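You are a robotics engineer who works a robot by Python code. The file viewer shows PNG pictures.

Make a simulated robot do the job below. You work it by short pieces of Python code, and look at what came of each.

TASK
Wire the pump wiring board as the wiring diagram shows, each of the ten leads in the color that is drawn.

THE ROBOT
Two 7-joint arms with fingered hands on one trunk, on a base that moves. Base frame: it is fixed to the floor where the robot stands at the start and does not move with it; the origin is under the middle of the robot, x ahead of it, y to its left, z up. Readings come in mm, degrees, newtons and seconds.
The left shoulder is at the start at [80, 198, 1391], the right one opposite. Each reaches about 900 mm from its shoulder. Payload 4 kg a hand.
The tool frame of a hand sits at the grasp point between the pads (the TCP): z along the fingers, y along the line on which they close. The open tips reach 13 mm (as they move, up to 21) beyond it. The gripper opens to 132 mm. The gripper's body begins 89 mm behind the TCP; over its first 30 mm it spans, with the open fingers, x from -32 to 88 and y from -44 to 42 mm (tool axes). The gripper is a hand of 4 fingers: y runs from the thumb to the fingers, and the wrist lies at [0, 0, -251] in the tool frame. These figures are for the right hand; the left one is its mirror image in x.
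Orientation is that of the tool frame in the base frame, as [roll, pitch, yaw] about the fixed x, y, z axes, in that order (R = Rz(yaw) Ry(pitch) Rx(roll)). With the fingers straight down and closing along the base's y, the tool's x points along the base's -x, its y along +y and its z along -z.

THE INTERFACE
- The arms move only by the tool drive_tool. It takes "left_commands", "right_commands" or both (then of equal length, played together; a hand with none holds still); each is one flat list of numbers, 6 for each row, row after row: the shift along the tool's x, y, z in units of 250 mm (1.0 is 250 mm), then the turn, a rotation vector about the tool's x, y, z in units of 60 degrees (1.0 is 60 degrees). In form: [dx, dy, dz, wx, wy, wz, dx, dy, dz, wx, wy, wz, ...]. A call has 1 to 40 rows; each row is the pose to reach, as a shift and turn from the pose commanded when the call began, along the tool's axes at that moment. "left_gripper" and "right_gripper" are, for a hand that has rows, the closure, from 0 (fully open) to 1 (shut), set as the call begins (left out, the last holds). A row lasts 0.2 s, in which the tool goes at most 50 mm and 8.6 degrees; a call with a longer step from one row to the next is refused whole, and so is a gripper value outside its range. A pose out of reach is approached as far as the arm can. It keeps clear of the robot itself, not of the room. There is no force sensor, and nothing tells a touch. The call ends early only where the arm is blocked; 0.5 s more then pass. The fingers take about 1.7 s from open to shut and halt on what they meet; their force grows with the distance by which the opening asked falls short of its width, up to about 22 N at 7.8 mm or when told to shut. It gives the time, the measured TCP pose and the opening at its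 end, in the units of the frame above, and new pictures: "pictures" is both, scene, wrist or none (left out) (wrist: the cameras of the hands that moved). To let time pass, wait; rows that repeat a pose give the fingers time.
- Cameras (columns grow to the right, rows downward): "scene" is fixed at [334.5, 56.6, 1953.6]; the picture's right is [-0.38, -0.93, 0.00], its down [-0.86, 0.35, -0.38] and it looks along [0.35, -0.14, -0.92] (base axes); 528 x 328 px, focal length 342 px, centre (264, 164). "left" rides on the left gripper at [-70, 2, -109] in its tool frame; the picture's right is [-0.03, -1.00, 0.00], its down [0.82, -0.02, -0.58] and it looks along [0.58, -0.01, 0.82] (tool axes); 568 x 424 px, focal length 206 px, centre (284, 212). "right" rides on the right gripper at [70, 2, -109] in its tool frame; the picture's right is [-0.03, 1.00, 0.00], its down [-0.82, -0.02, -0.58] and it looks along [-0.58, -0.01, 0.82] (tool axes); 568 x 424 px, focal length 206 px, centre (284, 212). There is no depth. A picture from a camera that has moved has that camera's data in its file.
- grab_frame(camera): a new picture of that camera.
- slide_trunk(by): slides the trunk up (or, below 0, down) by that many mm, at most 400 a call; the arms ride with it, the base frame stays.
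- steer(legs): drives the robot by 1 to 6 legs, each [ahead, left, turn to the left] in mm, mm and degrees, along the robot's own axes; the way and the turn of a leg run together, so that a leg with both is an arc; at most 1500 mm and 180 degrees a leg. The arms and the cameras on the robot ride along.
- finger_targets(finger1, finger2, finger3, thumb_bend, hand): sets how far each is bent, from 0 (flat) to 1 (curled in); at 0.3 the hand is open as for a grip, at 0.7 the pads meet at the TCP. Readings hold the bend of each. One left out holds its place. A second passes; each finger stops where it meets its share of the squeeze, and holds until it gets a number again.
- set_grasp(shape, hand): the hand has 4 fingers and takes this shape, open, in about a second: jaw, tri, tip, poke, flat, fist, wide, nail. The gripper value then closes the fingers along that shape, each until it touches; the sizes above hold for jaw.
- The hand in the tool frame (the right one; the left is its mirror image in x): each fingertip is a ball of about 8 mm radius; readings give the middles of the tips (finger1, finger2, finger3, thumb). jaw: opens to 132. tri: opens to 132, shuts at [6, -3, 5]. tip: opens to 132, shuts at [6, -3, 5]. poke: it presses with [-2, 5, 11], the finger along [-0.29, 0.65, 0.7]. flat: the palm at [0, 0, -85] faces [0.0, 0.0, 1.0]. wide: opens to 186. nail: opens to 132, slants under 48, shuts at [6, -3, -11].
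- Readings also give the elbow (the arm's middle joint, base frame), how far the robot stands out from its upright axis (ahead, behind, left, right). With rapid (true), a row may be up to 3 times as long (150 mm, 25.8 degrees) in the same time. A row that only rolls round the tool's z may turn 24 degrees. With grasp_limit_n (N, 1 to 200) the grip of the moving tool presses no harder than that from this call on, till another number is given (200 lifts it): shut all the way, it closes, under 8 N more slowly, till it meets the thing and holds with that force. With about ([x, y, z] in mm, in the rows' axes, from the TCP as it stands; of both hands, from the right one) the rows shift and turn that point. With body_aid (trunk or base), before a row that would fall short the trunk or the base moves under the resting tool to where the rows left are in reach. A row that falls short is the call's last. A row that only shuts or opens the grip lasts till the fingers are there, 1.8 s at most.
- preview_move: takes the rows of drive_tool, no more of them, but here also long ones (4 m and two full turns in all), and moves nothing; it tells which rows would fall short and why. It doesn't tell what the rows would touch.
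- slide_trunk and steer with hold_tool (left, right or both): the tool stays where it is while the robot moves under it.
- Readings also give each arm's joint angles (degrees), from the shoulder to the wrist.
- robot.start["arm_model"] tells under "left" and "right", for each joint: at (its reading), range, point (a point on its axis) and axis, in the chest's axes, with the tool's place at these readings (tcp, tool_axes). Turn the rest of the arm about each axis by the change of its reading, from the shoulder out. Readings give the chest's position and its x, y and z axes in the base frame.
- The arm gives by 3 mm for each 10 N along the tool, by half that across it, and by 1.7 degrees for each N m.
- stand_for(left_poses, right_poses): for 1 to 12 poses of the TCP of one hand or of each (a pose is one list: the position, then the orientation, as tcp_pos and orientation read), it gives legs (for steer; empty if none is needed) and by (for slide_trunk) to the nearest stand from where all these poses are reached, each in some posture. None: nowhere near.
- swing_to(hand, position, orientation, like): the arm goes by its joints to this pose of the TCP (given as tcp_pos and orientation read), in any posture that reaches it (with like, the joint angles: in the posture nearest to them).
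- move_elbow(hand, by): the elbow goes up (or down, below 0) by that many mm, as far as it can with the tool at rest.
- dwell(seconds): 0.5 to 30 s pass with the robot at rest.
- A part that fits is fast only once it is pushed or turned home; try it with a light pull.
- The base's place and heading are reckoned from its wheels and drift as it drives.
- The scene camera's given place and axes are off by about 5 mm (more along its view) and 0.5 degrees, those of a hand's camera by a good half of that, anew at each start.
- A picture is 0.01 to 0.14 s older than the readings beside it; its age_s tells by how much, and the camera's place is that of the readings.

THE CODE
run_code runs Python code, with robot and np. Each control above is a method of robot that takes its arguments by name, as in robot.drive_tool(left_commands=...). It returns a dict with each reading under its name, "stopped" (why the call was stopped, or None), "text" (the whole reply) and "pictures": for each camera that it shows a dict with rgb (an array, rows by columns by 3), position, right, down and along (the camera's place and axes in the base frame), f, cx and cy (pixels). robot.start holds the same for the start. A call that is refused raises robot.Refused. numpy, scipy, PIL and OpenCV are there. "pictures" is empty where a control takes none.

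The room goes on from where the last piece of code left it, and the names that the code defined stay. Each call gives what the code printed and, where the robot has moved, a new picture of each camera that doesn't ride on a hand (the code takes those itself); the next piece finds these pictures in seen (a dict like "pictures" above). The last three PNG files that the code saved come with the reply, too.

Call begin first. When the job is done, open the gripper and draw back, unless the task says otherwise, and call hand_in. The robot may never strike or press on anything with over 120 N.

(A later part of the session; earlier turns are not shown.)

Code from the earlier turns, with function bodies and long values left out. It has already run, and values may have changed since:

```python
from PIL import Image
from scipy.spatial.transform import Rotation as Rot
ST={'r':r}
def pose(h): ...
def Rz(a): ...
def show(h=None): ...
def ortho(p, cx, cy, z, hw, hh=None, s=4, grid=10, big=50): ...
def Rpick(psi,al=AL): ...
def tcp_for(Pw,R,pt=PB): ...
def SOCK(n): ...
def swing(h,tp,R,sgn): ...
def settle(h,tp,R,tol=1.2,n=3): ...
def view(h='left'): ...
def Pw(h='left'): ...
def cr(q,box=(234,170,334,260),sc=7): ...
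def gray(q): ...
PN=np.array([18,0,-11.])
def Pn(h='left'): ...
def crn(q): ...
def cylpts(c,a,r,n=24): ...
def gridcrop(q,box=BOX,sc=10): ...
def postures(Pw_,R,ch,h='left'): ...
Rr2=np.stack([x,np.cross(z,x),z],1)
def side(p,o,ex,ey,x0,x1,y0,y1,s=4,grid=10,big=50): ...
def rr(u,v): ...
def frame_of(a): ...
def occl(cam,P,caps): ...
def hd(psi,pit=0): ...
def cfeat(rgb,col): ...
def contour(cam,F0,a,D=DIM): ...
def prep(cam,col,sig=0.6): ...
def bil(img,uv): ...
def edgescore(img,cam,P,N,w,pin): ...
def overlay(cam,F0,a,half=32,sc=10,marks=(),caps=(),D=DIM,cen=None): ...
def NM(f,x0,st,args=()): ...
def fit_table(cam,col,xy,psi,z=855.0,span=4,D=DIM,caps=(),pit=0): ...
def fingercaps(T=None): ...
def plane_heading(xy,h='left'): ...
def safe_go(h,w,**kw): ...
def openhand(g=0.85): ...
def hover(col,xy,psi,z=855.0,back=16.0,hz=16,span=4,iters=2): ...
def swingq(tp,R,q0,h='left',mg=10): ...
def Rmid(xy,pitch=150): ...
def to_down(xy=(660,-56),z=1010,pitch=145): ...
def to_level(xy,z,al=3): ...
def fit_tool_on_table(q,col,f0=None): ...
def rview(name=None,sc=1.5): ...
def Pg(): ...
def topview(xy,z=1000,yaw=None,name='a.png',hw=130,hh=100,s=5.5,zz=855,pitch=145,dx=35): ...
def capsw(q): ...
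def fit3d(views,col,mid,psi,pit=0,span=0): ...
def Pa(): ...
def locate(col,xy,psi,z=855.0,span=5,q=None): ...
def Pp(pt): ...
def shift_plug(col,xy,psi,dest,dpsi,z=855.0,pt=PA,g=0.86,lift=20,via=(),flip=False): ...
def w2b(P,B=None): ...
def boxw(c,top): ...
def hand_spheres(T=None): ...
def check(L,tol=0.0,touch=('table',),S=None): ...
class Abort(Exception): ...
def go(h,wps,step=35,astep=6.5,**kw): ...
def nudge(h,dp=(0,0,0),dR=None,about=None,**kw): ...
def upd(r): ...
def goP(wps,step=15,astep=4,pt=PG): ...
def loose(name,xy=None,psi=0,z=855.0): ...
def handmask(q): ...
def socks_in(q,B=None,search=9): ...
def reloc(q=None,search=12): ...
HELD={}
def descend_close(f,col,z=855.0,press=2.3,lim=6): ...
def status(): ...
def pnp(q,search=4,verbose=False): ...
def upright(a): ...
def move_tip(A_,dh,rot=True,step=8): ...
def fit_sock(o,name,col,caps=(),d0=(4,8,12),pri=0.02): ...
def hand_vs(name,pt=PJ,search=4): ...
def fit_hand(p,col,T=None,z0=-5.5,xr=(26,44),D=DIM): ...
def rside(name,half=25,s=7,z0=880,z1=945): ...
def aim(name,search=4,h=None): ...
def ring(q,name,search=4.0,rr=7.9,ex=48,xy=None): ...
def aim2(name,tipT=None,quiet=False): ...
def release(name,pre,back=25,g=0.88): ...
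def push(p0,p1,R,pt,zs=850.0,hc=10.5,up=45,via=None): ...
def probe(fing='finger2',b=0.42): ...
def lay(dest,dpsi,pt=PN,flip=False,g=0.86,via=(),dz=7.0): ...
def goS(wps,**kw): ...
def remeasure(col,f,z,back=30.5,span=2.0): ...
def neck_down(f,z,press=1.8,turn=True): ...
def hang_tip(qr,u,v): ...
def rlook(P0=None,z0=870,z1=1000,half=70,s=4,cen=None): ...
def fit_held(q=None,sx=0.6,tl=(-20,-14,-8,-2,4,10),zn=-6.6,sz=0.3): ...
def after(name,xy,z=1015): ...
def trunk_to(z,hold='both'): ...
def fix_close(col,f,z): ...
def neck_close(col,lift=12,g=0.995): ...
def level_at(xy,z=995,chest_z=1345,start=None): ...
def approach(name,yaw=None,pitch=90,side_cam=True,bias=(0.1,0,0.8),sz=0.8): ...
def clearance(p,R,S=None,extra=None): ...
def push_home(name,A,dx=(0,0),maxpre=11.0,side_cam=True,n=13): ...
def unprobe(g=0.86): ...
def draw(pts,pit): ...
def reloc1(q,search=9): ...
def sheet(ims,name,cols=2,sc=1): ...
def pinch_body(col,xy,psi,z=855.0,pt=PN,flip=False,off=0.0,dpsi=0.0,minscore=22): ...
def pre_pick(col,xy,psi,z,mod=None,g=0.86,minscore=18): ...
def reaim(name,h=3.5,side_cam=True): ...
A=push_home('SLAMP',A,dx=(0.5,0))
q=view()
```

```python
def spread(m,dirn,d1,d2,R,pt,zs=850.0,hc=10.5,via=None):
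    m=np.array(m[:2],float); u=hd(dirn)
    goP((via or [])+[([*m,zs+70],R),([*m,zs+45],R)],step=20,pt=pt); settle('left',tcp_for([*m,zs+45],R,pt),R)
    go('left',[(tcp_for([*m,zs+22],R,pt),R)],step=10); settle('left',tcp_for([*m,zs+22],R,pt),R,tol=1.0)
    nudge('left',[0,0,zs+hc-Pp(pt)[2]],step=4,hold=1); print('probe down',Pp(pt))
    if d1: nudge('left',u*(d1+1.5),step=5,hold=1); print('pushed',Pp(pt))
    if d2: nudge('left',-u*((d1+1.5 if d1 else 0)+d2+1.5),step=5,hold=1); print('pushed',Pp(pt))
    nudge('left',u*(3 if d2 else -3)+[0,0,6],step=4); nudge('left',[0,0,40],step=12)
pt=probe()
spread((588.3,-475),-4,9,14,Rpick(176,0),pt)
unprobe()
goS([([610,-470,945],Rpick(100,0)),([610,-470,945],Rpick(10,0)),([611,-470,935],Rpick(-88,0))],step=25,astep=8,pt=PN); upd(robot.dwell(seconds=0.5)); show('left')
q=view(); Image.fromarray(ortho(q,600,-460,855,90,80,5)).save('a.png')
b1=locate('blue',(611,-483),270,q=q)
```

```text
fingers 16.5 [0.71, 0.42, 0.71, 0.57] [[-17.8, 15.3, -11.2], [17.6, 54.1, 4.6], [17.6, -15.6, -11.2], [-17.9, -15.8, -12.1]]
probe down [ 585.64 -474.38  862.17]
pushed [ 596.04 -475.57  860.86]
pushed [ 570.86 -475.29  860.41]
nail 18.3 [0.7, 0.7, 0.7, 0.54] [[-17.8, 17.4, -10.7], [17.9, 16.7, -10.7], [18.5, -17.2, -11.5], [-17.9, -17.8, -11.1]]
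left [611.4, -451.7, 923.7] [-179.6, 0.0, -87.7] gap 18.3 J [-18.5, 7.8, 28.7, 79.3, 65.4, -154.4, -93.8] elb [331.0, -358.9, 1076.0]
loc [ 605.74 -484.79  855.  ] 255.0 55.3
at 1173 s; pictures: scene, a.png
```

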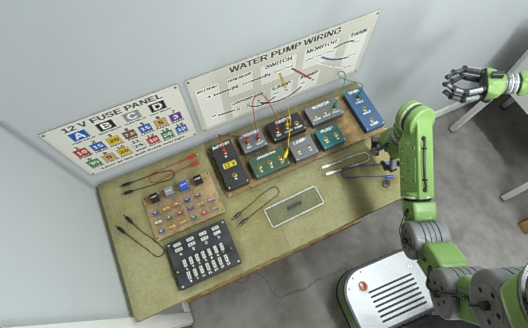

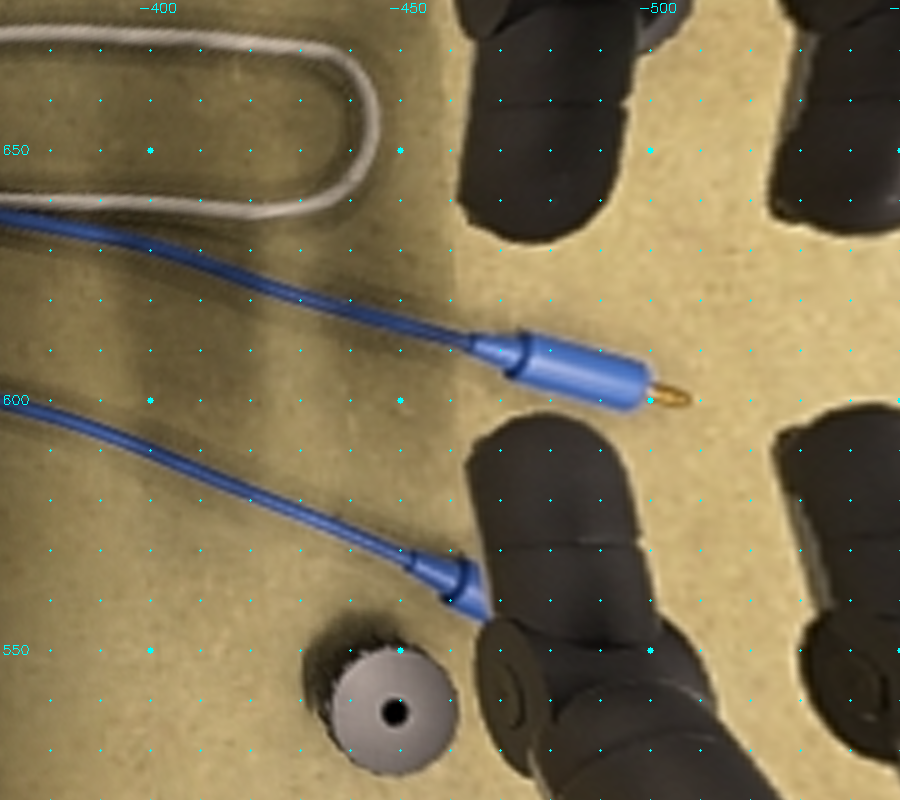

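```python
def pre_pick(col,xy,psi,z,mod=None,g=0.86,minscore=18,dpsi=0):
    ST['touch']=('table',) if mod is None else ('table',)+tuple(mod)
    if abs(ST['r']['left_finger_gap']-18)>4 or ST['r']['left_shape']!='nail': openhand(g)
    f=hover(col,xy,psi,z=z,back=30.5)
    if f is None: raise Abort()
    if f['score']<minscore: Image.fromarray(f['im']).save('a.png'); print('bad fit'); raise Abort()
    im=f['im']; f['dps']+=dpsi; neck_down(f,z); f=remeasure(col,f,z); show('left'); f['im0']=im
    return f
print(ST['r']['chest position']); trunk_to(1385)
f=pre_pick('blue',b1['mid'][:2],b1['psi'],855.2,dpsi=8)
sheet([f['im0'],f['im'],f['q']['rgb']],'b.png',cols=3); print(clearance(*pose('left'))[:3])
```

```text
[110.0, -509.8, 1355.9]
chest z 1380.9
fit [ 604.9  -484.28  855.2 ] 254.5 score 56.9 err [0.86 0.19] -0.3
down [ 610.08 -467.88  857.39]
fit [ 606.62 -485.59  855.2 ] 255.2 score 56.5 err [0.73 0.59] -7.2
left [612.5, -450.1, 846.3] [-179.9, -0.3, -97.7] gap 18.7 J [-18.0, 11.8, 13.4, 75.1, 43.9, -124.6, -126.1] elb [317.6, -352.0, 1077.3]
[(-1.6, 'table', [-18.0, -17.0, -10.0]), (8.5, 'nut1', [18.0, 46.0, -33.0]), (11.2, 'nut0', [18.0, -46.0, -33.0])]
at 1180 s; pictures: scene, b.png
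```

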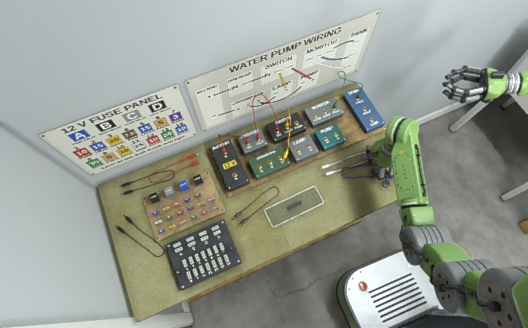

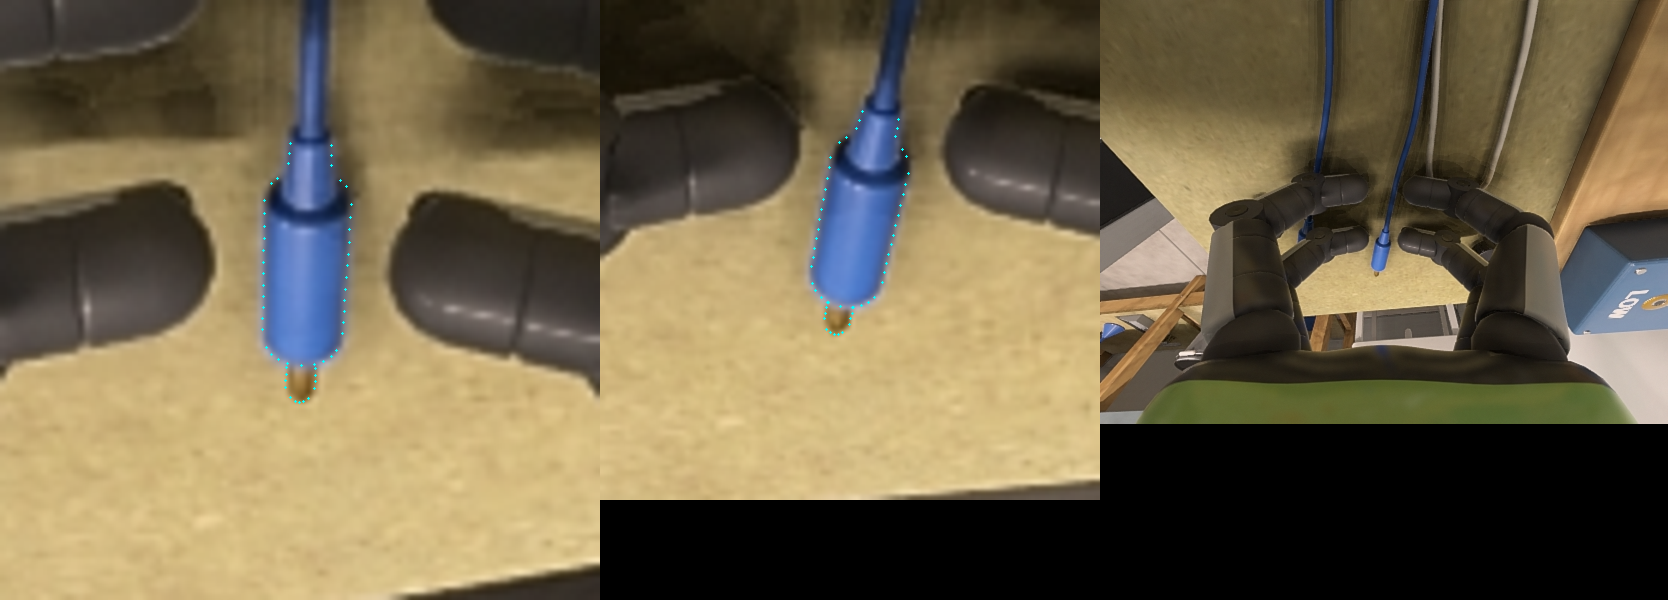

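```python
fix_close('blue',f,855.2); im0=np.array(Image.open('a.png'))
goS([([650,-430,950],Rpick(-90,0)),([665,-400,965],Rpick(-10,0)),([660,-400,965],Rpick(80,0)),([650,-405,990],Rpick(160,-12))],step=15,astep=6,pt=PN); show('left')
goS([([650,-420,1060],Rmid((650,-420),138)),([650,-410,1130],Rmid((650,-410),132)),([675,-370,1205],Rmid((675,-370),128))],step=12,astep=4,pt=PN); show('left')
upd(robot.dwell(seconds=1.5)); q=view(); qr,imr=rview(); sheet([im0,q['rgb'],imr],'a.png',cols=1,sc=1.2)
```

```text
nail 0.8 [0.75, 0.73, 0.73, 0.61] [[-18.5, 4.5, -9.5], [18.0, 10.4, -10.9], [18.5, -11.7, -10.7], [-18.4, -7.6, -9.6]]
nail 0.0 [0.76, 0.75, 0.75, 0.61] [[-18.5, 4.5, -9.5], [17.5, 8.6, -11.9], [18.4, -8.2, -12.4], [-18.4, -7.6, -9.6]]
held: front,y,tilt,yaw,z [50.27  0.03 -4.    0.73 -6.58] tip [62.16  0.59 -9.66] 56.5
pose err [ 1.5  1.4 -2.4] 0.3 []
pose err [-0.07 -1.43  3.  ] 0.4 []
left [668.2, -412.5, 983.8] [-179.7, 12.1, 159.8] gap 0.0 J [-10.7, -10.5, 73.9, 45.4, 43.0, -119.5, 121.4] elb [321.6, -335.0, 1167.4]
pose err [-0.68  2.28 -1.97] 0.3 []
pose err [-0.2  -1.61  2.79] 0.2 []
left [694.4, -374.0, 1215.2] [-179.8, 52.1, 173.1] gap 0.0 J [-6.9, -28.4, 85.4, 81.5, 33.0, -104.4, 122.8] elb [265.1, -322.1, 1163.9]
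at 1208 s; pictures: scene, a.png
```

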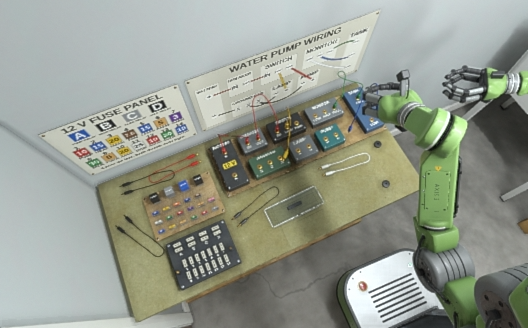

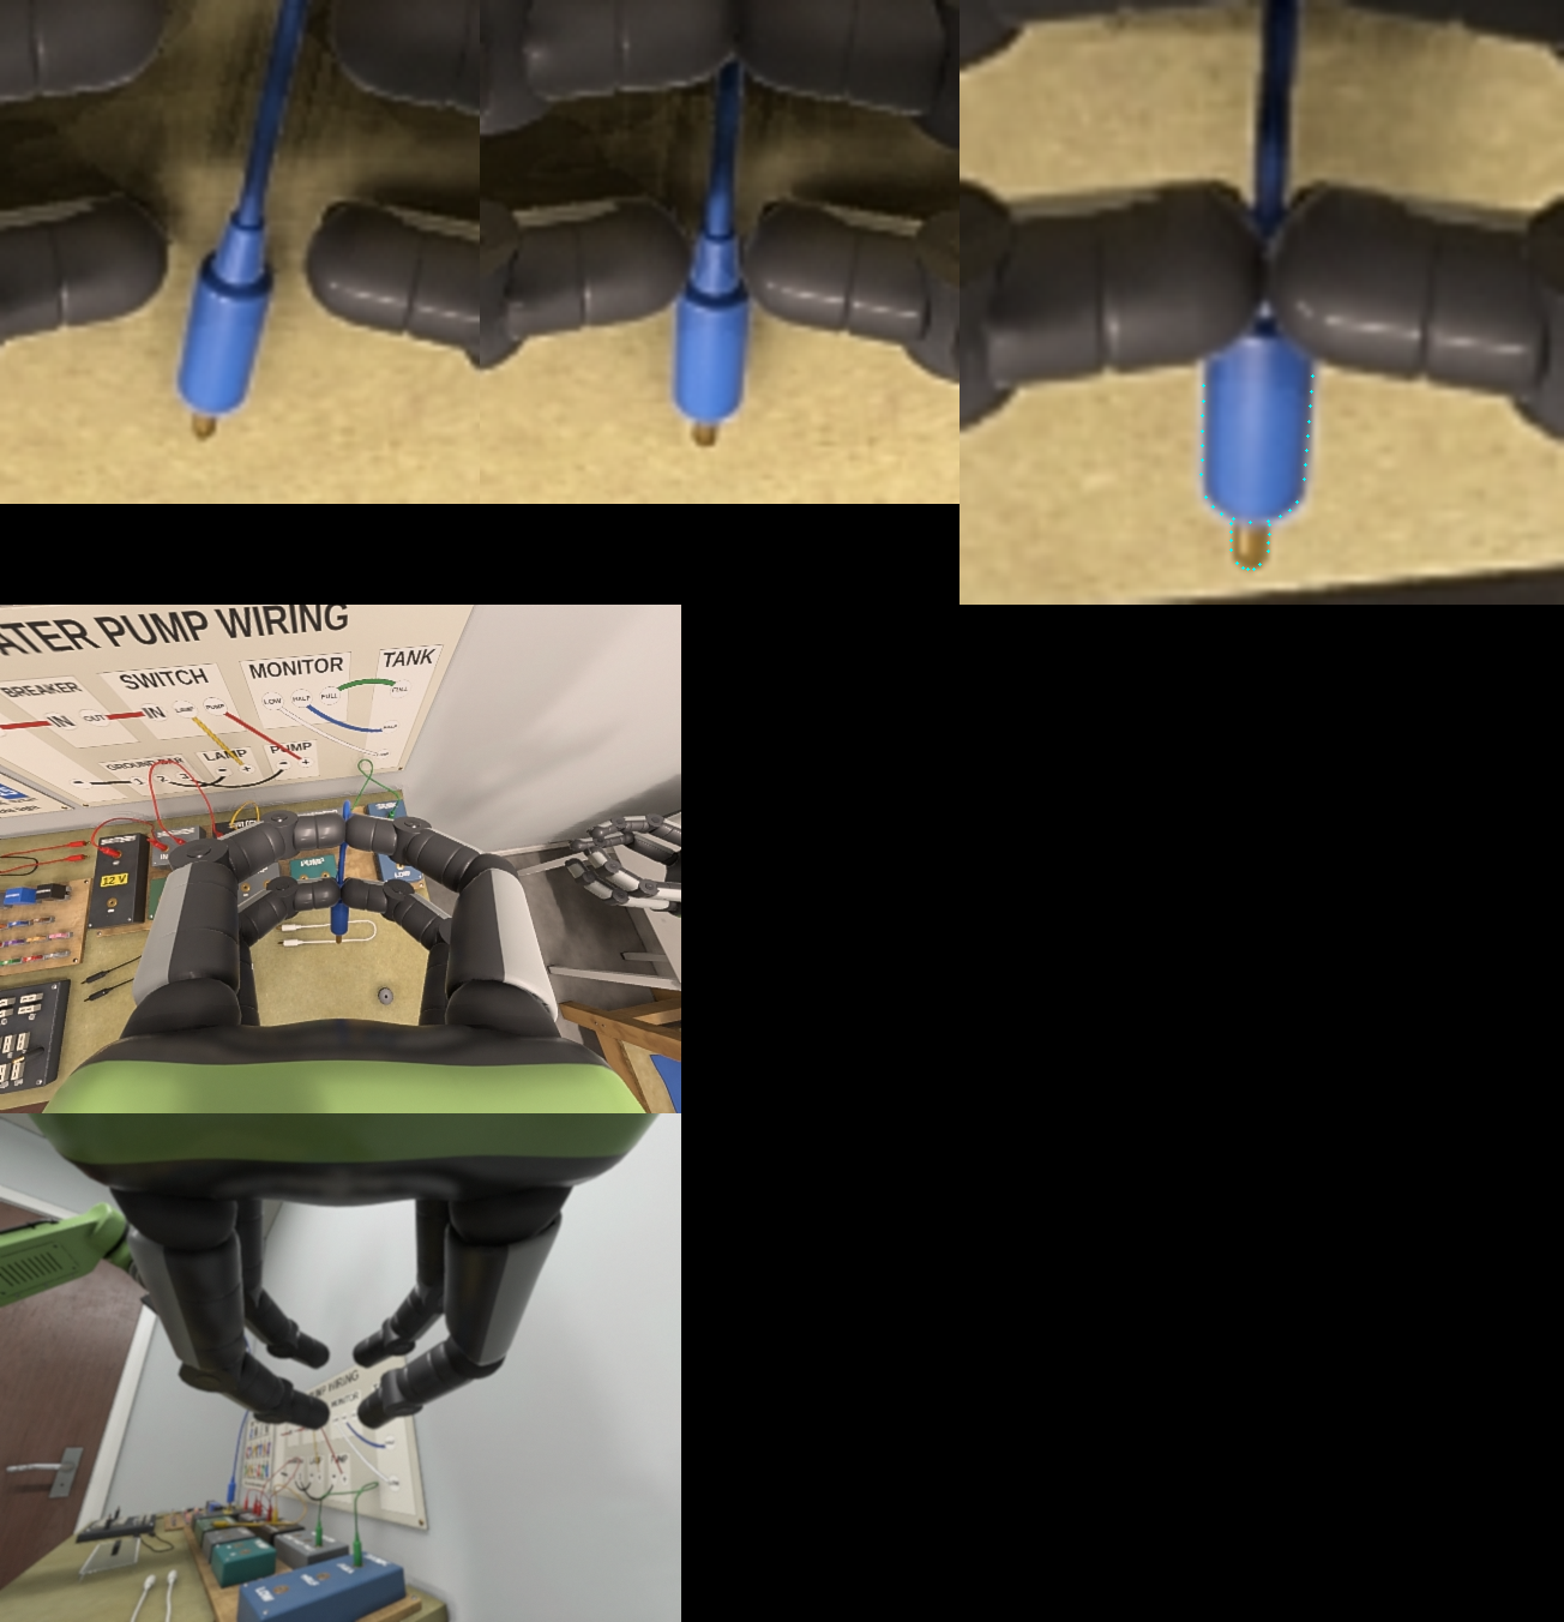

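```python
def touchdown(off,txy,zs=890.0,pitch=128):
    R0=pose('left')[1]; xy=np.array(txy)-off[:2]; R=Rmid(xy,pitch); o=Rz(np.degrees(Rot.from_matrix(R@R0.T).as_rotvec()[2]))@off
    P=np.array([txy[0],txy[1],zs+2])-o; print('P',P)
    goS([(P+[0,0,35],R)],step=10,pt=PN); upd(robot.dwell(seconds=2)); ims=[rlook(cen=(*txy,0),z0=zs-20,z1=zs+110)]
    goS([(P,R)],step=8,pt=PN); upd(robot.dwell(seconds=1.0)); ims.append(rlook(cen=(*txy,0),z0=zs-20,z1=zs+110))
    q=view(); ims.append(q['rgb']); show('left'); sheet(ims,'a.png',cols=3)
def laydown(dirn,end):
    P=Pn(); u=hd(dirn)
    draw([P+u*4+[0,0,-7],P+u*33+[0,0,-18],P+u*70+[0,0,-50],P+u*100+[0,0,-95],end],[127,124,117,106,93]); show('left')
T=hang_tip(qr,191.7,332.5); off=T-Pn(); print(T,off)
touchdown(off,(732,-316))
```

```text
[ 730.27 -379.26  948.08] [  54.96   -7.37 -260.17]
P [ 676.55 -315.69 1152.17]
pose err [ 0.3   0.6  -4.28] 0.2 []
left [696.5, -314.7, 1162.1] [-179.9, 52.1, -179.6] gap 0.0 J [-0.7, -32.3, 79.1, 85.6, 28.3, -95.9, 119.8] elb [243.4, -312.6, 1136.4]
at 1215 s; pictures: scene, a.png
```

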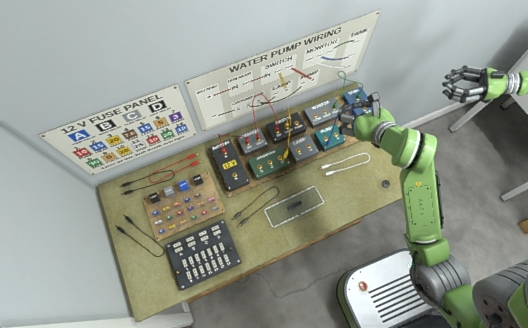

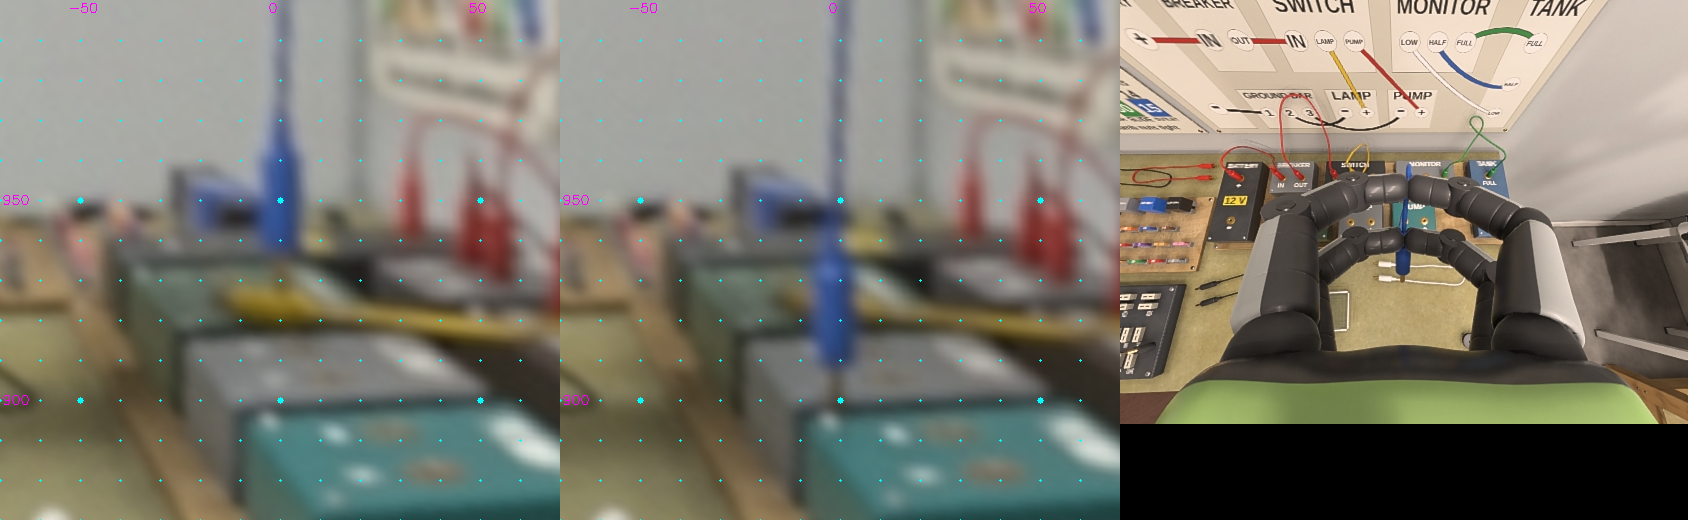

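```python
nudge('left',[3,-3,-4],step=3,hold=3)
laydown(-22,[788,-357,1005])
upd(robot.dwell(seconds=0.5)); im0=rlook(cen=(755,-330,0))
o=fit_held(sx=1.2,sz=0.8)
print(safe_go('right',[(np.array([772,-550,1003.]),Rr2)],step=25)); show('right')
sheet([im0,o['im'],o['q']['rgb']],'b.png',cols=3)
A=approach('MHALF',pitch=92)
```

```text
left [799.9, -359.8, 1021.7] [179.1, 86.8, 174.7] gap 0.0 J [-4.9, -14.0, 35.6, 70.1, -4.4, -5.4, 97.0] elb [244.6, -316.9, 1065.5]
held: front,y,tilt,yaw,z [50.85 -1.14 -4.47  0.89 -6.62] tip [ 62.71  -0.44 -10.12] 44.9
True
right [770.0, -549.6, 1004.0] [179.1, 75.8, -121.2] gap 11.9 J [6.8, 5.7, 35.3, 49.8, -128.4, 79.7, -15.6] elb [340.8, -722.8, 1101.4]
clear at home [(7.2, 'plug MFULL', [18.0, -29.0, -20.0]), (17.4, 'pump', [26.0, -18.0, -90.0]), (20.9, 'mon', [18.0, 44.0, -47.0])]
pose err [ 1.12  3.55 -1.82] 0.3 []
left [867.4, -361.0, 966.9] [179.1, 88.2, 174.6] gap 0.0 J [-4.2, 8.0, 21.1, 48.3, -5.2, 12.7, 88.7] elb [325.8, -320.6, 1077.3]
held: front,y,tilt,yaw,z [50.28  0.16 -7.41 -1.25 -6.24] tip [ 61.9   -0.79 -11.95] 42.3
AIM MHALF ring [0.4 1.2] 52 | tip err [ 2.3 -1. ] h 15.7 | neck err [-3.8 -1.6] h 59.5
AIM MHALF ring [0.2 1.2] 51 | tip err [-0.8  1.9] h 7.1 | neck err [-6.9  1.4] h 50.9
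AIM MHALF ring [0.9 0.5] 52 | tip err [-0.6  0.2] h 4.4 | neck err [-6.7 -0.2] h 48.2
at 1230 s; pictures: scene, b.png, a.png
```

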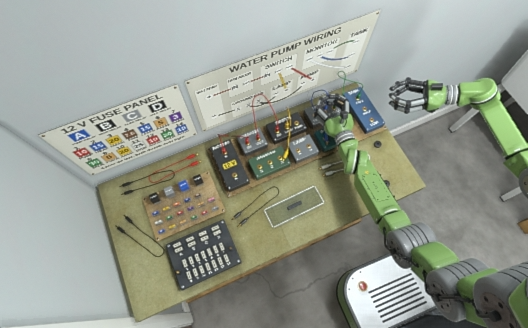

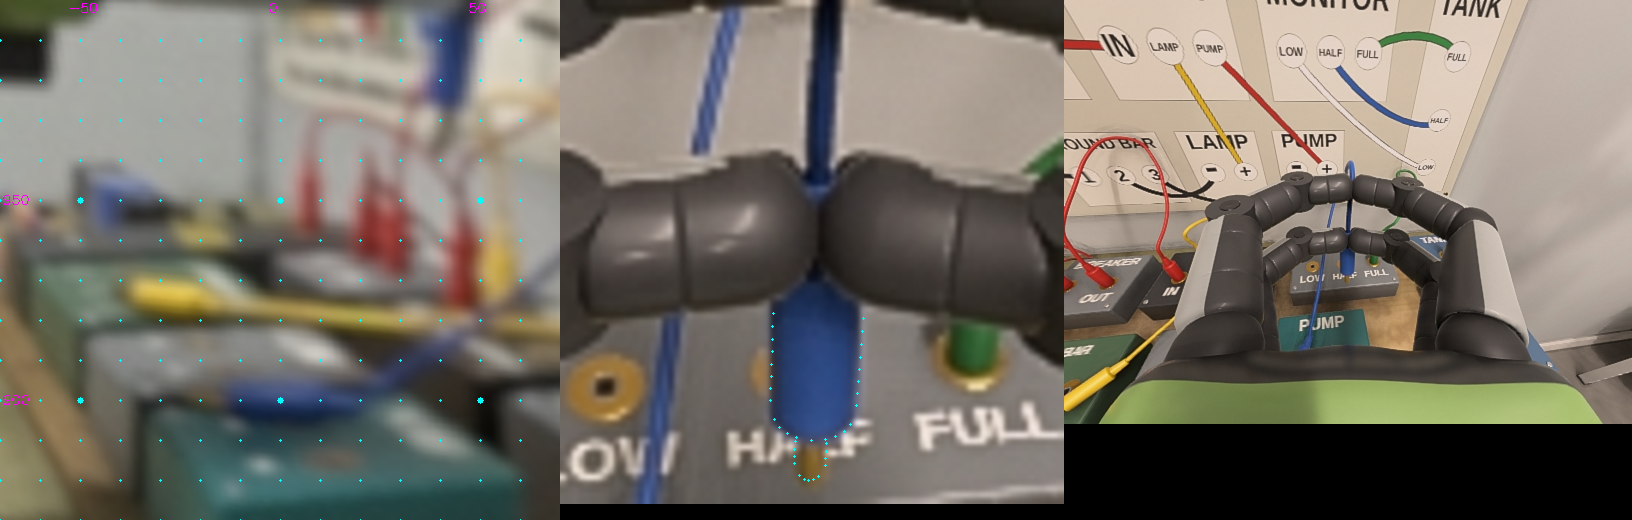

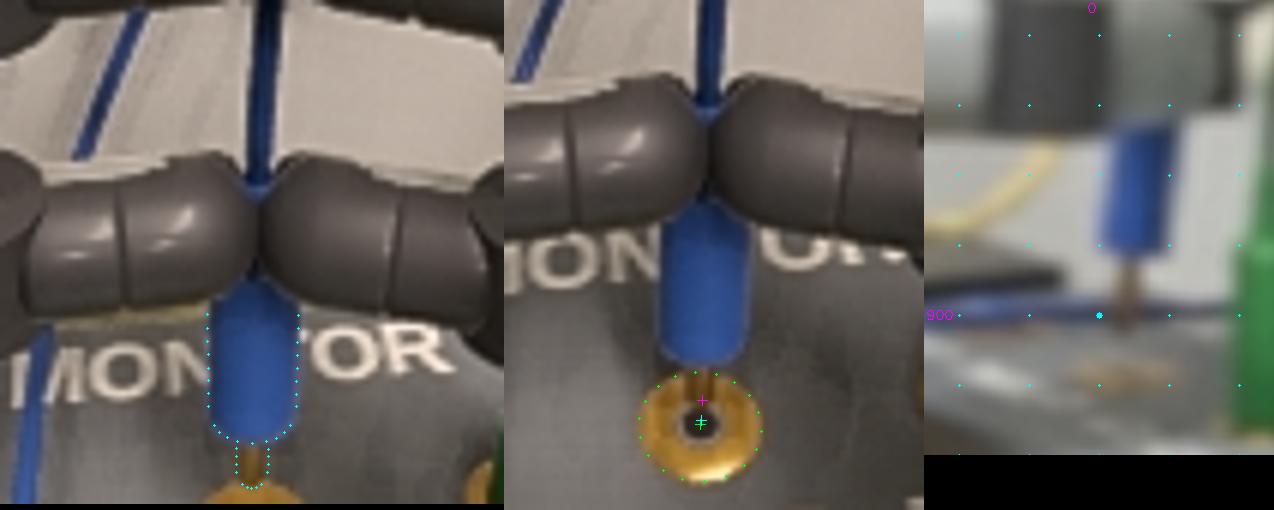

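```python
A=push_home('MHALF',A,dx=(0.8,0))
if A['ok']:
    im,q=after('MHALF',(690,-335)); show('left')
    sheet([im,ortho(q,810,-370,893,120,100,3.5)],'b.png')
```

```text
k 0 depth 1.9 neck h 41.9 pre 0.1 neck err [-6.  -0.7]
k 1 depth 3.8 neck h 40.0 pre 1.2 neck err [-5.   0.3]
k 2 depth 5.8 neck h 38.1 pre 2.2 neck err [-3.9  0.5]
k 3 depth 7.9 neck h 35.9 pre 3.1 neck err [-3.3  0.6]
k 4 depth 7.6 neck h 36.2 pre 6.4 neck err [-0.3 -0. ]
k 5 depth 9.0 neck h 34.8 pre 8.0 neck err [-1.5 -0.1]
k 6 depth 12.6 neck h 31.2 pre 7.4 neck err [-1.2 -0.2]
k 7 depth 12.7 neck h 31.1 pre 10.3 neck err [-0.8 -0. ]
HOME
swing [  -3.  -13.   51.   82.   33. -104.  123.] -> [-2.8, -15.3, 55.7, 79.4, 31.6, -102.0, 121.7]
left [709.0, -335.8, 1020.9] [179.9, 34.9, 177.2] gap 16.6 J [-2.8, -15.3, 55.7, 79.3, 31.7, -102.1, 121.7] elb [283.9, -310.3, 1105.7]
at 1246 s; pictures: scene, a.png, b.png
```

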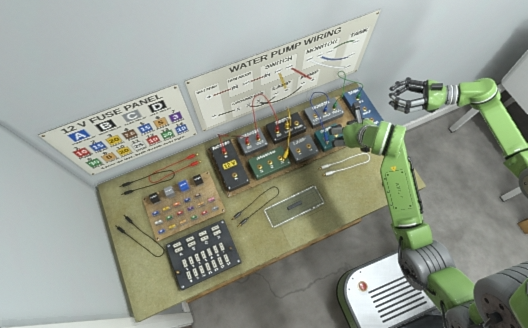

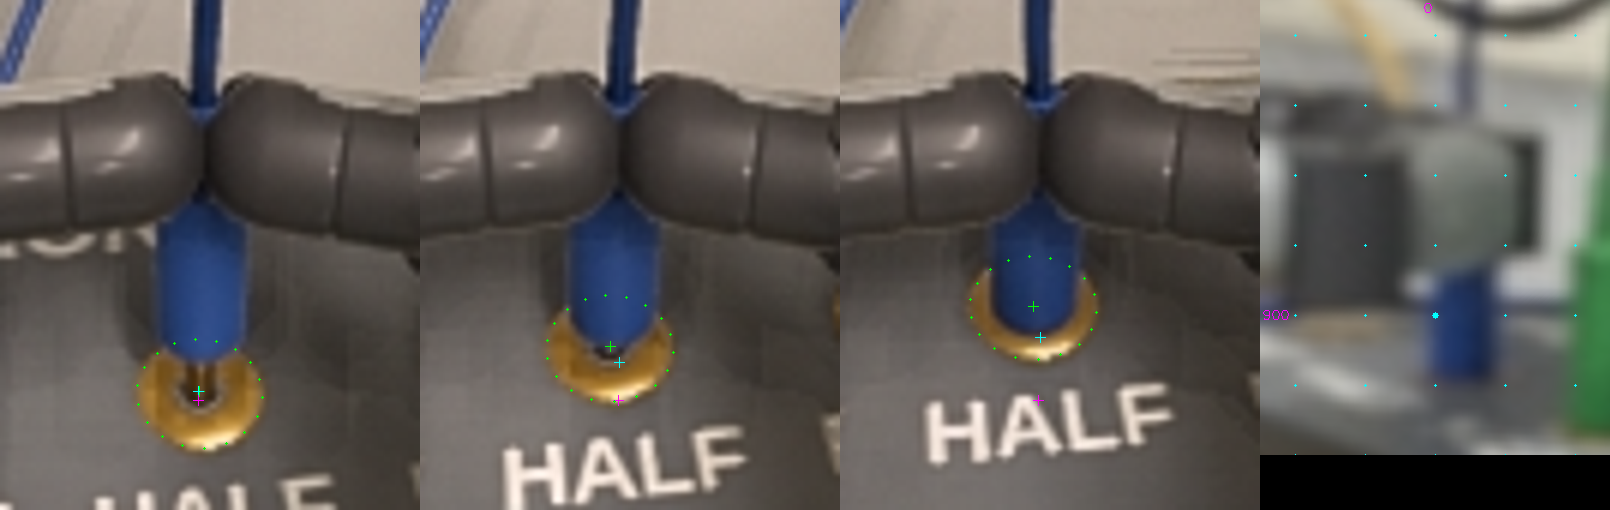

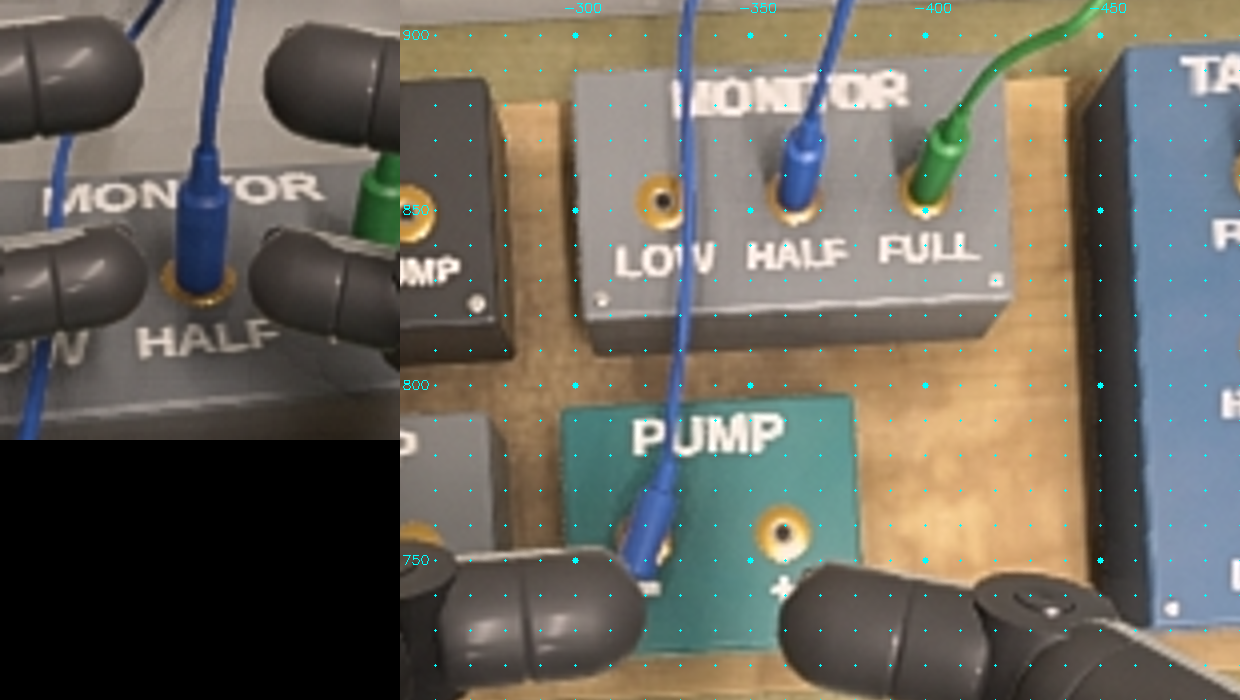

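```python
def pick_auto(col,xy,psi,z,mod=None,dpsi=0,minscore=18):
    f=pre_pick(col,xy,psi,z,mod,dpsi=dpsi,minscore=minscore)
    if f['score']<minscore or np.linalg.norm(f['err'][:2])>4: sheet([f['im0'],f['im']],'b.png'); print('check'); ST['f']=f; raise Abort()
    f['err']=f['err']*0.7; fix_close(col,f,z); im=np.array(Image.open('a.png')); sheet([f['im'][:420],im[:420]],'b.png')
    if HELD['fit']['score']<20: print('poor grip?'); raise Abort()
trunk_to(1300)
pick_auto('blue',(757,-321),162,895.3,('pump','mon'))
print(safe_go('right',[(np.array([750,-680,998.]),Rr2)],step=25)); show('right')
level_at((765,-485),chest_z=1370)
o=fit_held(sx=1.2,sz=0.8); sheet([o['im'],o['q']['rgb']],'a.png')
```

```text
chest z 1306.6
fit [ 755.95 -321.39  895.3 ] 162.2 score 32.7 err [-1.2   0.14] -0.0
fit [ 756.03 -320.75  895.3 ] 162.6 score 31.9 err [1.18 1.22] 0.4
down [ 773.51 -327.77  899.11]
fit [ 755.39 -320.83  895.3 ] 163.0 score 31.5 err [0.26 0.69] 0.8
left [790.7, -333.3, 888.2] [179.9, 0.3, 162.1] gap 16.4 J [-2.0, 47.3, 20.0, 25.3, 37.0, -112.6, 111.0] elb [482.2, -321.1, 1162.3]
nail 0.0 [0.75, 0.75, 0.75, 0.62] [[-17.6, 5.7, -9.6], [17.7, 8.6, -12.2], [18.0, -7.9, -11.1], [-18.2, -7.1, -10.3]]
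nail 0.0 [0.75, 0.74, 0.75, 0.62] [[-17.6, 5.7, -9.6], [17.7, 8.9, -10.3], [18.0, -7.9, -11.1], [-18.2, -7.1, -10.3]]
held: front,y,tilt,yaw,z [50.84  0.4  -0.37 -1.34 -6.64] tip [62.83 -0.65 -6.93] 50.3
pose err [ 0.6 -3.3 -2.9] 0.3 []
True
right [750.6, -683.3, 995.1] [-179.1, 75.6, -119.9] gap 11.9 J [23.2, 7.5, 36.9, 55.7, -137.6, 102.7, -20.7] elb [340.5, -770.6, 1042.5]
chest z 1363.9
left [775.0, -488.4, 1011.1] [-177.3, 87.9, 165.7] gap 0.0 J [-16.6, -10.0, 27.0, 74.4, 9.6, -3.9, 82.5] elb [237.2, -326.0, 1049.3]
nail 0.0 [0.75, 0.75, 0.75, 0.84] [[-17.6, 5.7, -9.6], [18.9, 8.5, -11.9], [18.0, -7.0, -12.6], [-18.2, -7.1, -10.3]]
held: front,y,tilt,yaw,z [49.85 -0.25 -6.76  0.56 -6.18] tip [ 61.54   0.18 -11.34] 36.1
at 1271 s; pictures: scene, b.png, a.png
```

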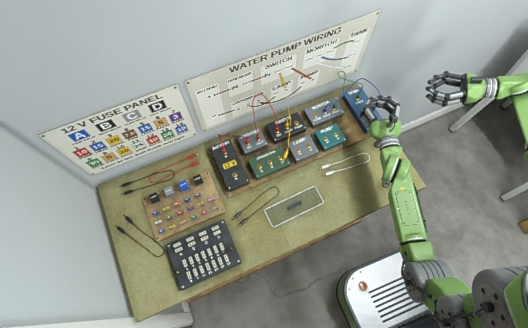

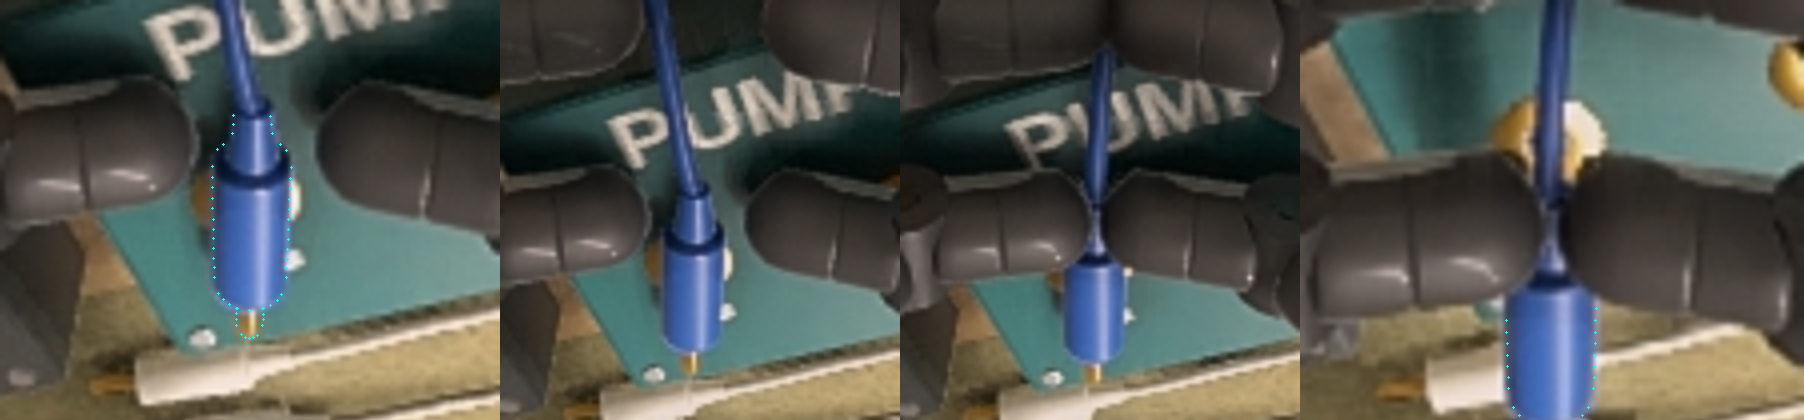

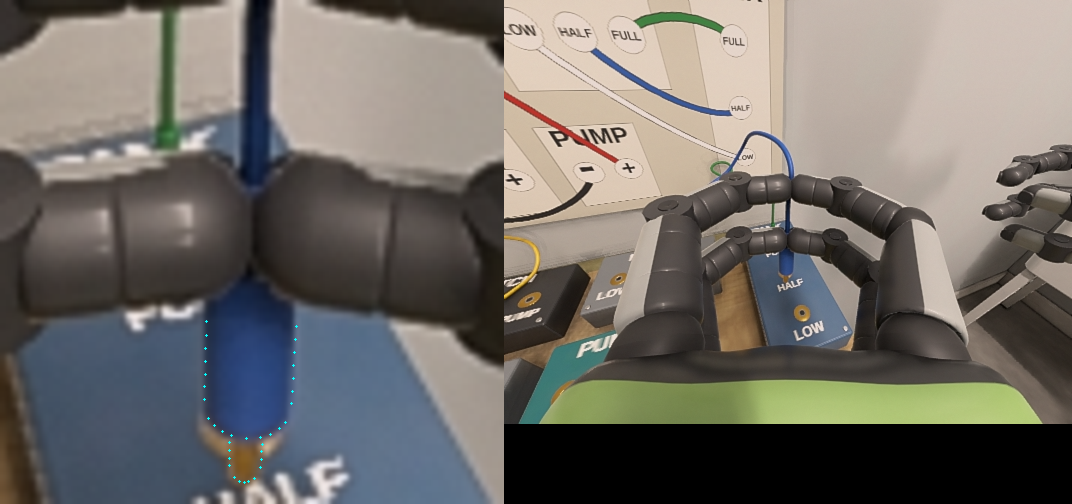

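```python
A=approach('THALF',pitch=91.5)
```

```text
clear at home [(16.7, 'tank', [26.0, 0.0, -90.0]), (34.7, 'nut1', [0.0, 0.0, -245.0]), (39.0, 'plug TFULL', [18.0, 8.0, -12.0])]
left [825.3, -505.6, 969.3] [-173.8, 88.3, 169.1] gap 0.0 J [-17.1, 6.6, 14.4, 63.0, -0.1, 5.2, 87.7] elb [294.9, -342.8, 1045.4]
held: front,y,tilt,yaw,z [50.31 -0.3  -6.7   0.48 -6.2 ] tip [ 62.01   0.07 -11.37] 27.2
AIM THALF ring [0.9 0.7] 68 | tip err [-0.7  2.8] h 16.8 | neck err [-5.7  4.5] h 60.8
AIM THALF ring [-0.3  2. ] 67 | tip err [-1.2 -0.6] h 7.5 | neck err [-6.1  1.2] h 51.5
AIM THALF ring [1.1 1.5] 68 | tip err [ 0.  -0.8] h 5.2 | neck err [-4.9  0.9] h 49.2
AIM THALF ring [-0.5  1.1] 64 | tip err [-0.8  0.6] h 3.4 | neck err [-5.7  2.4] h 47.4
at 1276 s; pictures: scene, a.png
```

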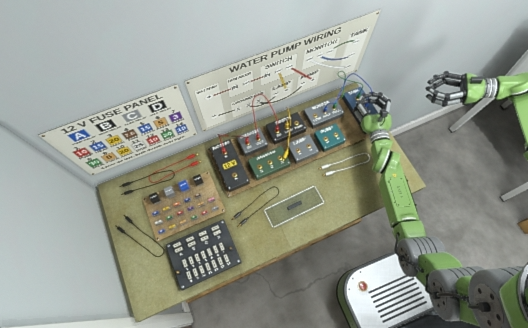

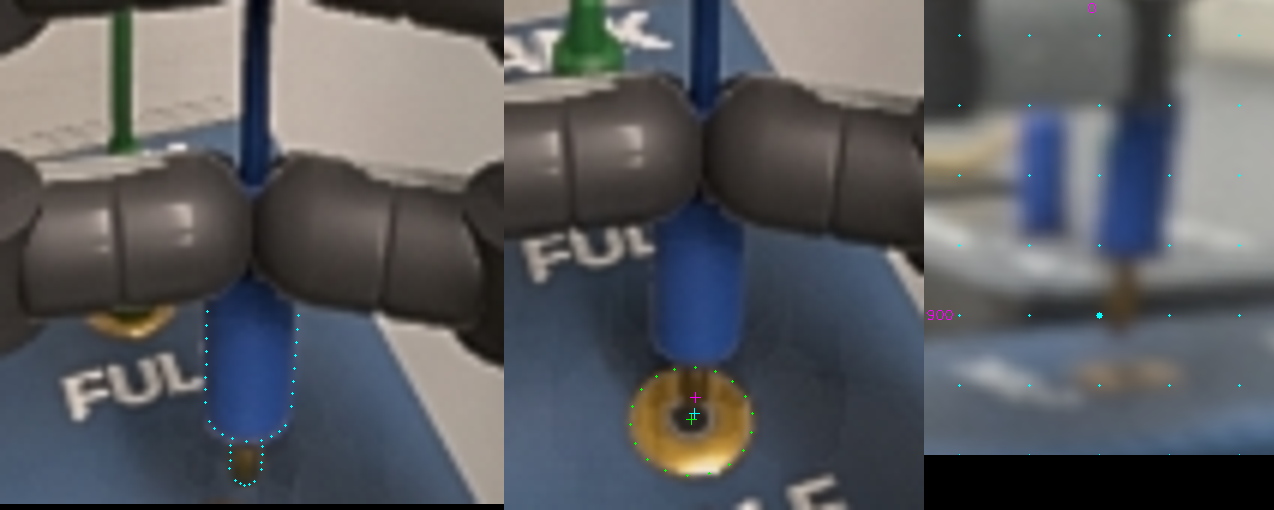

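```python
A=push_home('THALF',A,dx=(1.7,-0.5))
if A['ok']:
    im,q=after('THALF',(690,-450),z=1020); show('left')
    sheet([im,q['rgb']],'b.png')
    goP([([640,-330,990],Rpick(150,-20)),([630,-300,960],Rpick(120,-10))],step=20,astep=6,pt=PN); upd(robot.dwell(seconds=0.5)); show('left')
    q=view(); Image.fromarray(ortho(q,650,-310,855,100,80,4)).save('c.png')
    w1=locate('white',(643,-286),88,q=q); w2=locate('white',(674,-283),88,q=q)
```

```text
AIM THALF ring [0.7 1.6] 68 | tip err [-1.4  1.1] h 4.3 | neck err [-6.5  2.9] h 48.3
k 0 depth 2.2 neck h 41.8 pre -0.2 neck err [-6.2  1.9]
k 1 depth 2.5 neck h 41.5 pre 2.5 neck err [-4.5  1.5]
k 2 depth 5.9 neck h 38.0 pre 2.1 neck err [-3.3  1.3]
k 3 depth 7.4 neck h 36.5 pre 3.6 neck err [-2.1  0.6]
k 4 depth 7.7 neck h 36.3 pre 6.3 neck err [-0.9  0.5]
k 5 depth 12.2 neck h 31.8 pre 4.8 neck err [-1.4  0.1]
k 6 depth 13.3 neck h 30.7 pre 6.7 neck err [-0.4  0.2]
k 7 depth 13.4 neck h 30.6 pre 9.6 neck err [-0.5  0.5]
HOME
swing [ -15.   -9.   51.   79.   32. -104.  123.] -> [-15.7, -11.1, 54.7, 76.3, 31.4, -102.0, 122.0]
left [708.3, -455.1, 1026.1] [179.8, 35.1, 164.7] gap 16.9 J [-15.7, -11.1, 54.7, 76.3, 31.4, -102.1, 122.1] elb [293.4, -339.3, 1112.4]
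left [641.9, -315.3, 951.8] [-179.9, 9.8, 119.9] gap 16.9 J [4.3, -6.3, 56.5, 60.8, 60.3, -135.8, 79.5] elb [322.3, -300.9, 1126.3]
loc [ 646.99 -285.26  855.  ] 83.3 55.0
loc [ 673.01 -282.49  855.  ] 89.0 49.1
at 1297 s; pictures: scene, a.png, b.png, c.png
```

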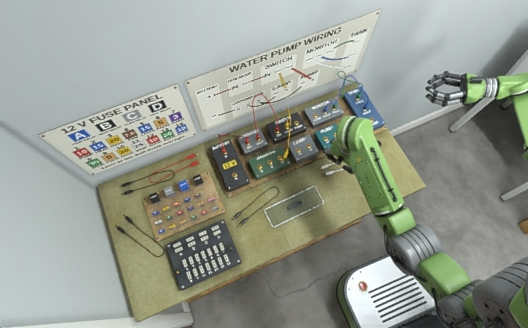

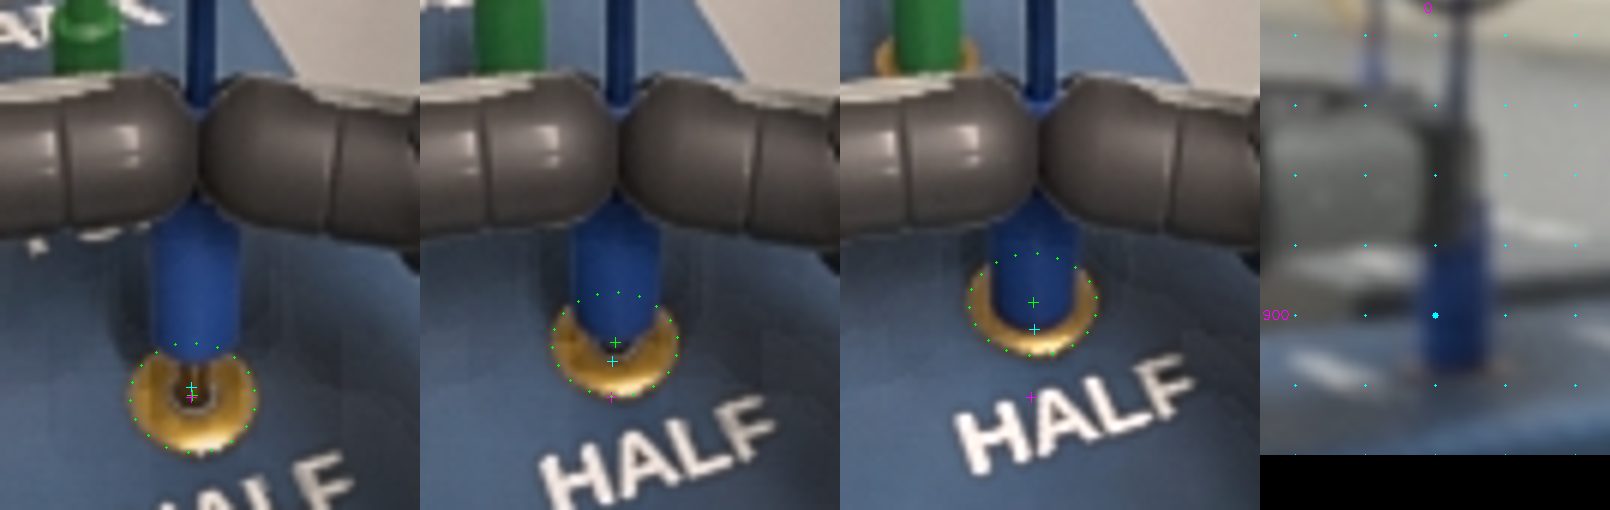

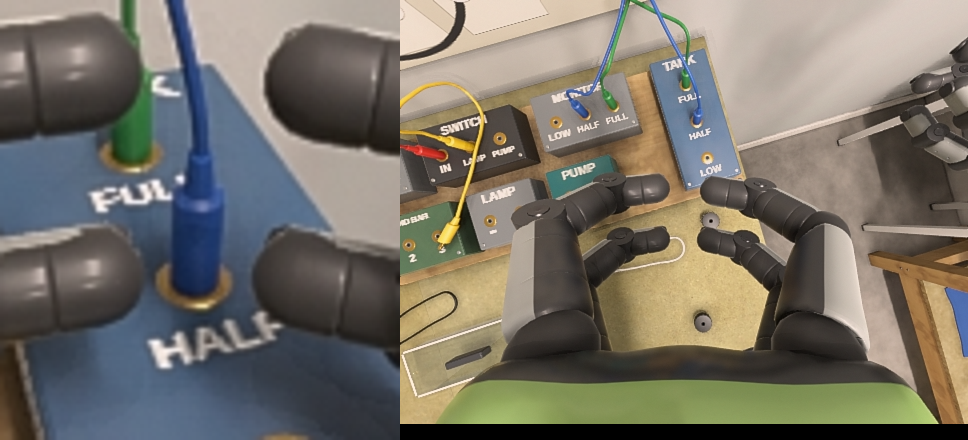

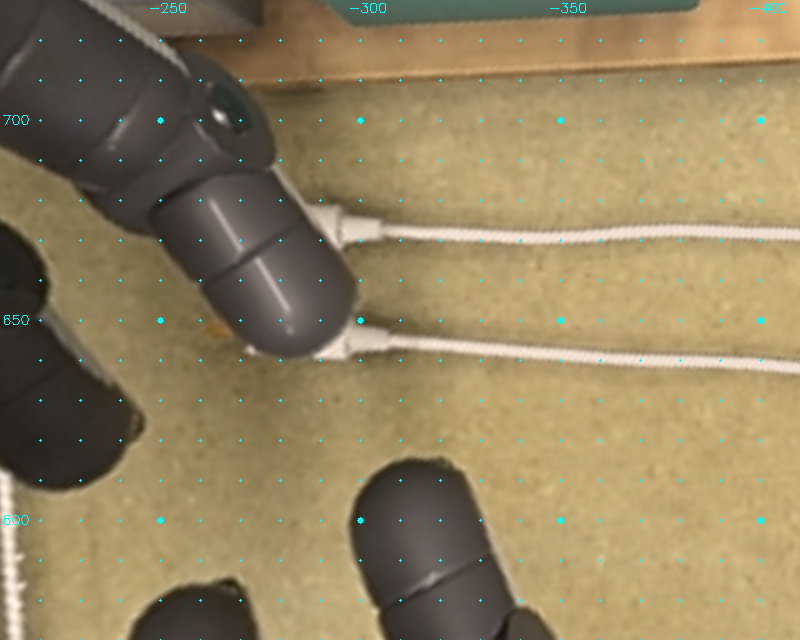

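```python
pt=probe()
spread((659.3,-297),-2,0,25,Rpick(178,0),pt,via=[([640,-290,975],Rpick(150,0))])
unprobe()
goS([([630,-300,945],Rpick(130,0)),([622,-300,925],Rpick(90,0))],step=25,astep=8,pt=PN); upd(robot.dwell(seconds=0.5)); show('left')
q=view(); Image.fromarray(ortho(q,640,-310,855,100,80,4)).save('a.png')
w1=locate('white',(626,-285),75,q=q,span=8)
```

```text
fingers 16.9 [0.71, 0.42, 0.71, 0.57] [[-17.9, 15.8, -11.3], [17.7, 54.3, 4.9], [18.4, -16.2, -10.7], [-17.0, -15.6, -10.8]]
pose err [-3.19 -2.   -1.8 ] 0.4 []
probe down [ 658.   -298.73  860.09]
pushed [ 631.9  -297.22  860.42]
nail 18.1 [0.7, 0.7, 0.7, 0.54] [[-17.8, 17.2, -11.0], [18.9, 17.7, -11.7], [17.7, -17.7, -10.9], [-18.6, -16.8, -11.0]]
pose err [-1.97 -1.81  2.4 ] 0.2 []
left [623.0, -317.7, 912.4] [-179.8, 0.0, 90.3] gap 18.0 J [-0.8, -5.3, 51.6, 61.1, 52.0, -137.3, 53.2] elb [320.2, -316.5, 1108.9]
loc [ 612.92 -286.18  855.  ] 102.1 38.8
at 1321 s; pictures: scene, a.png
```

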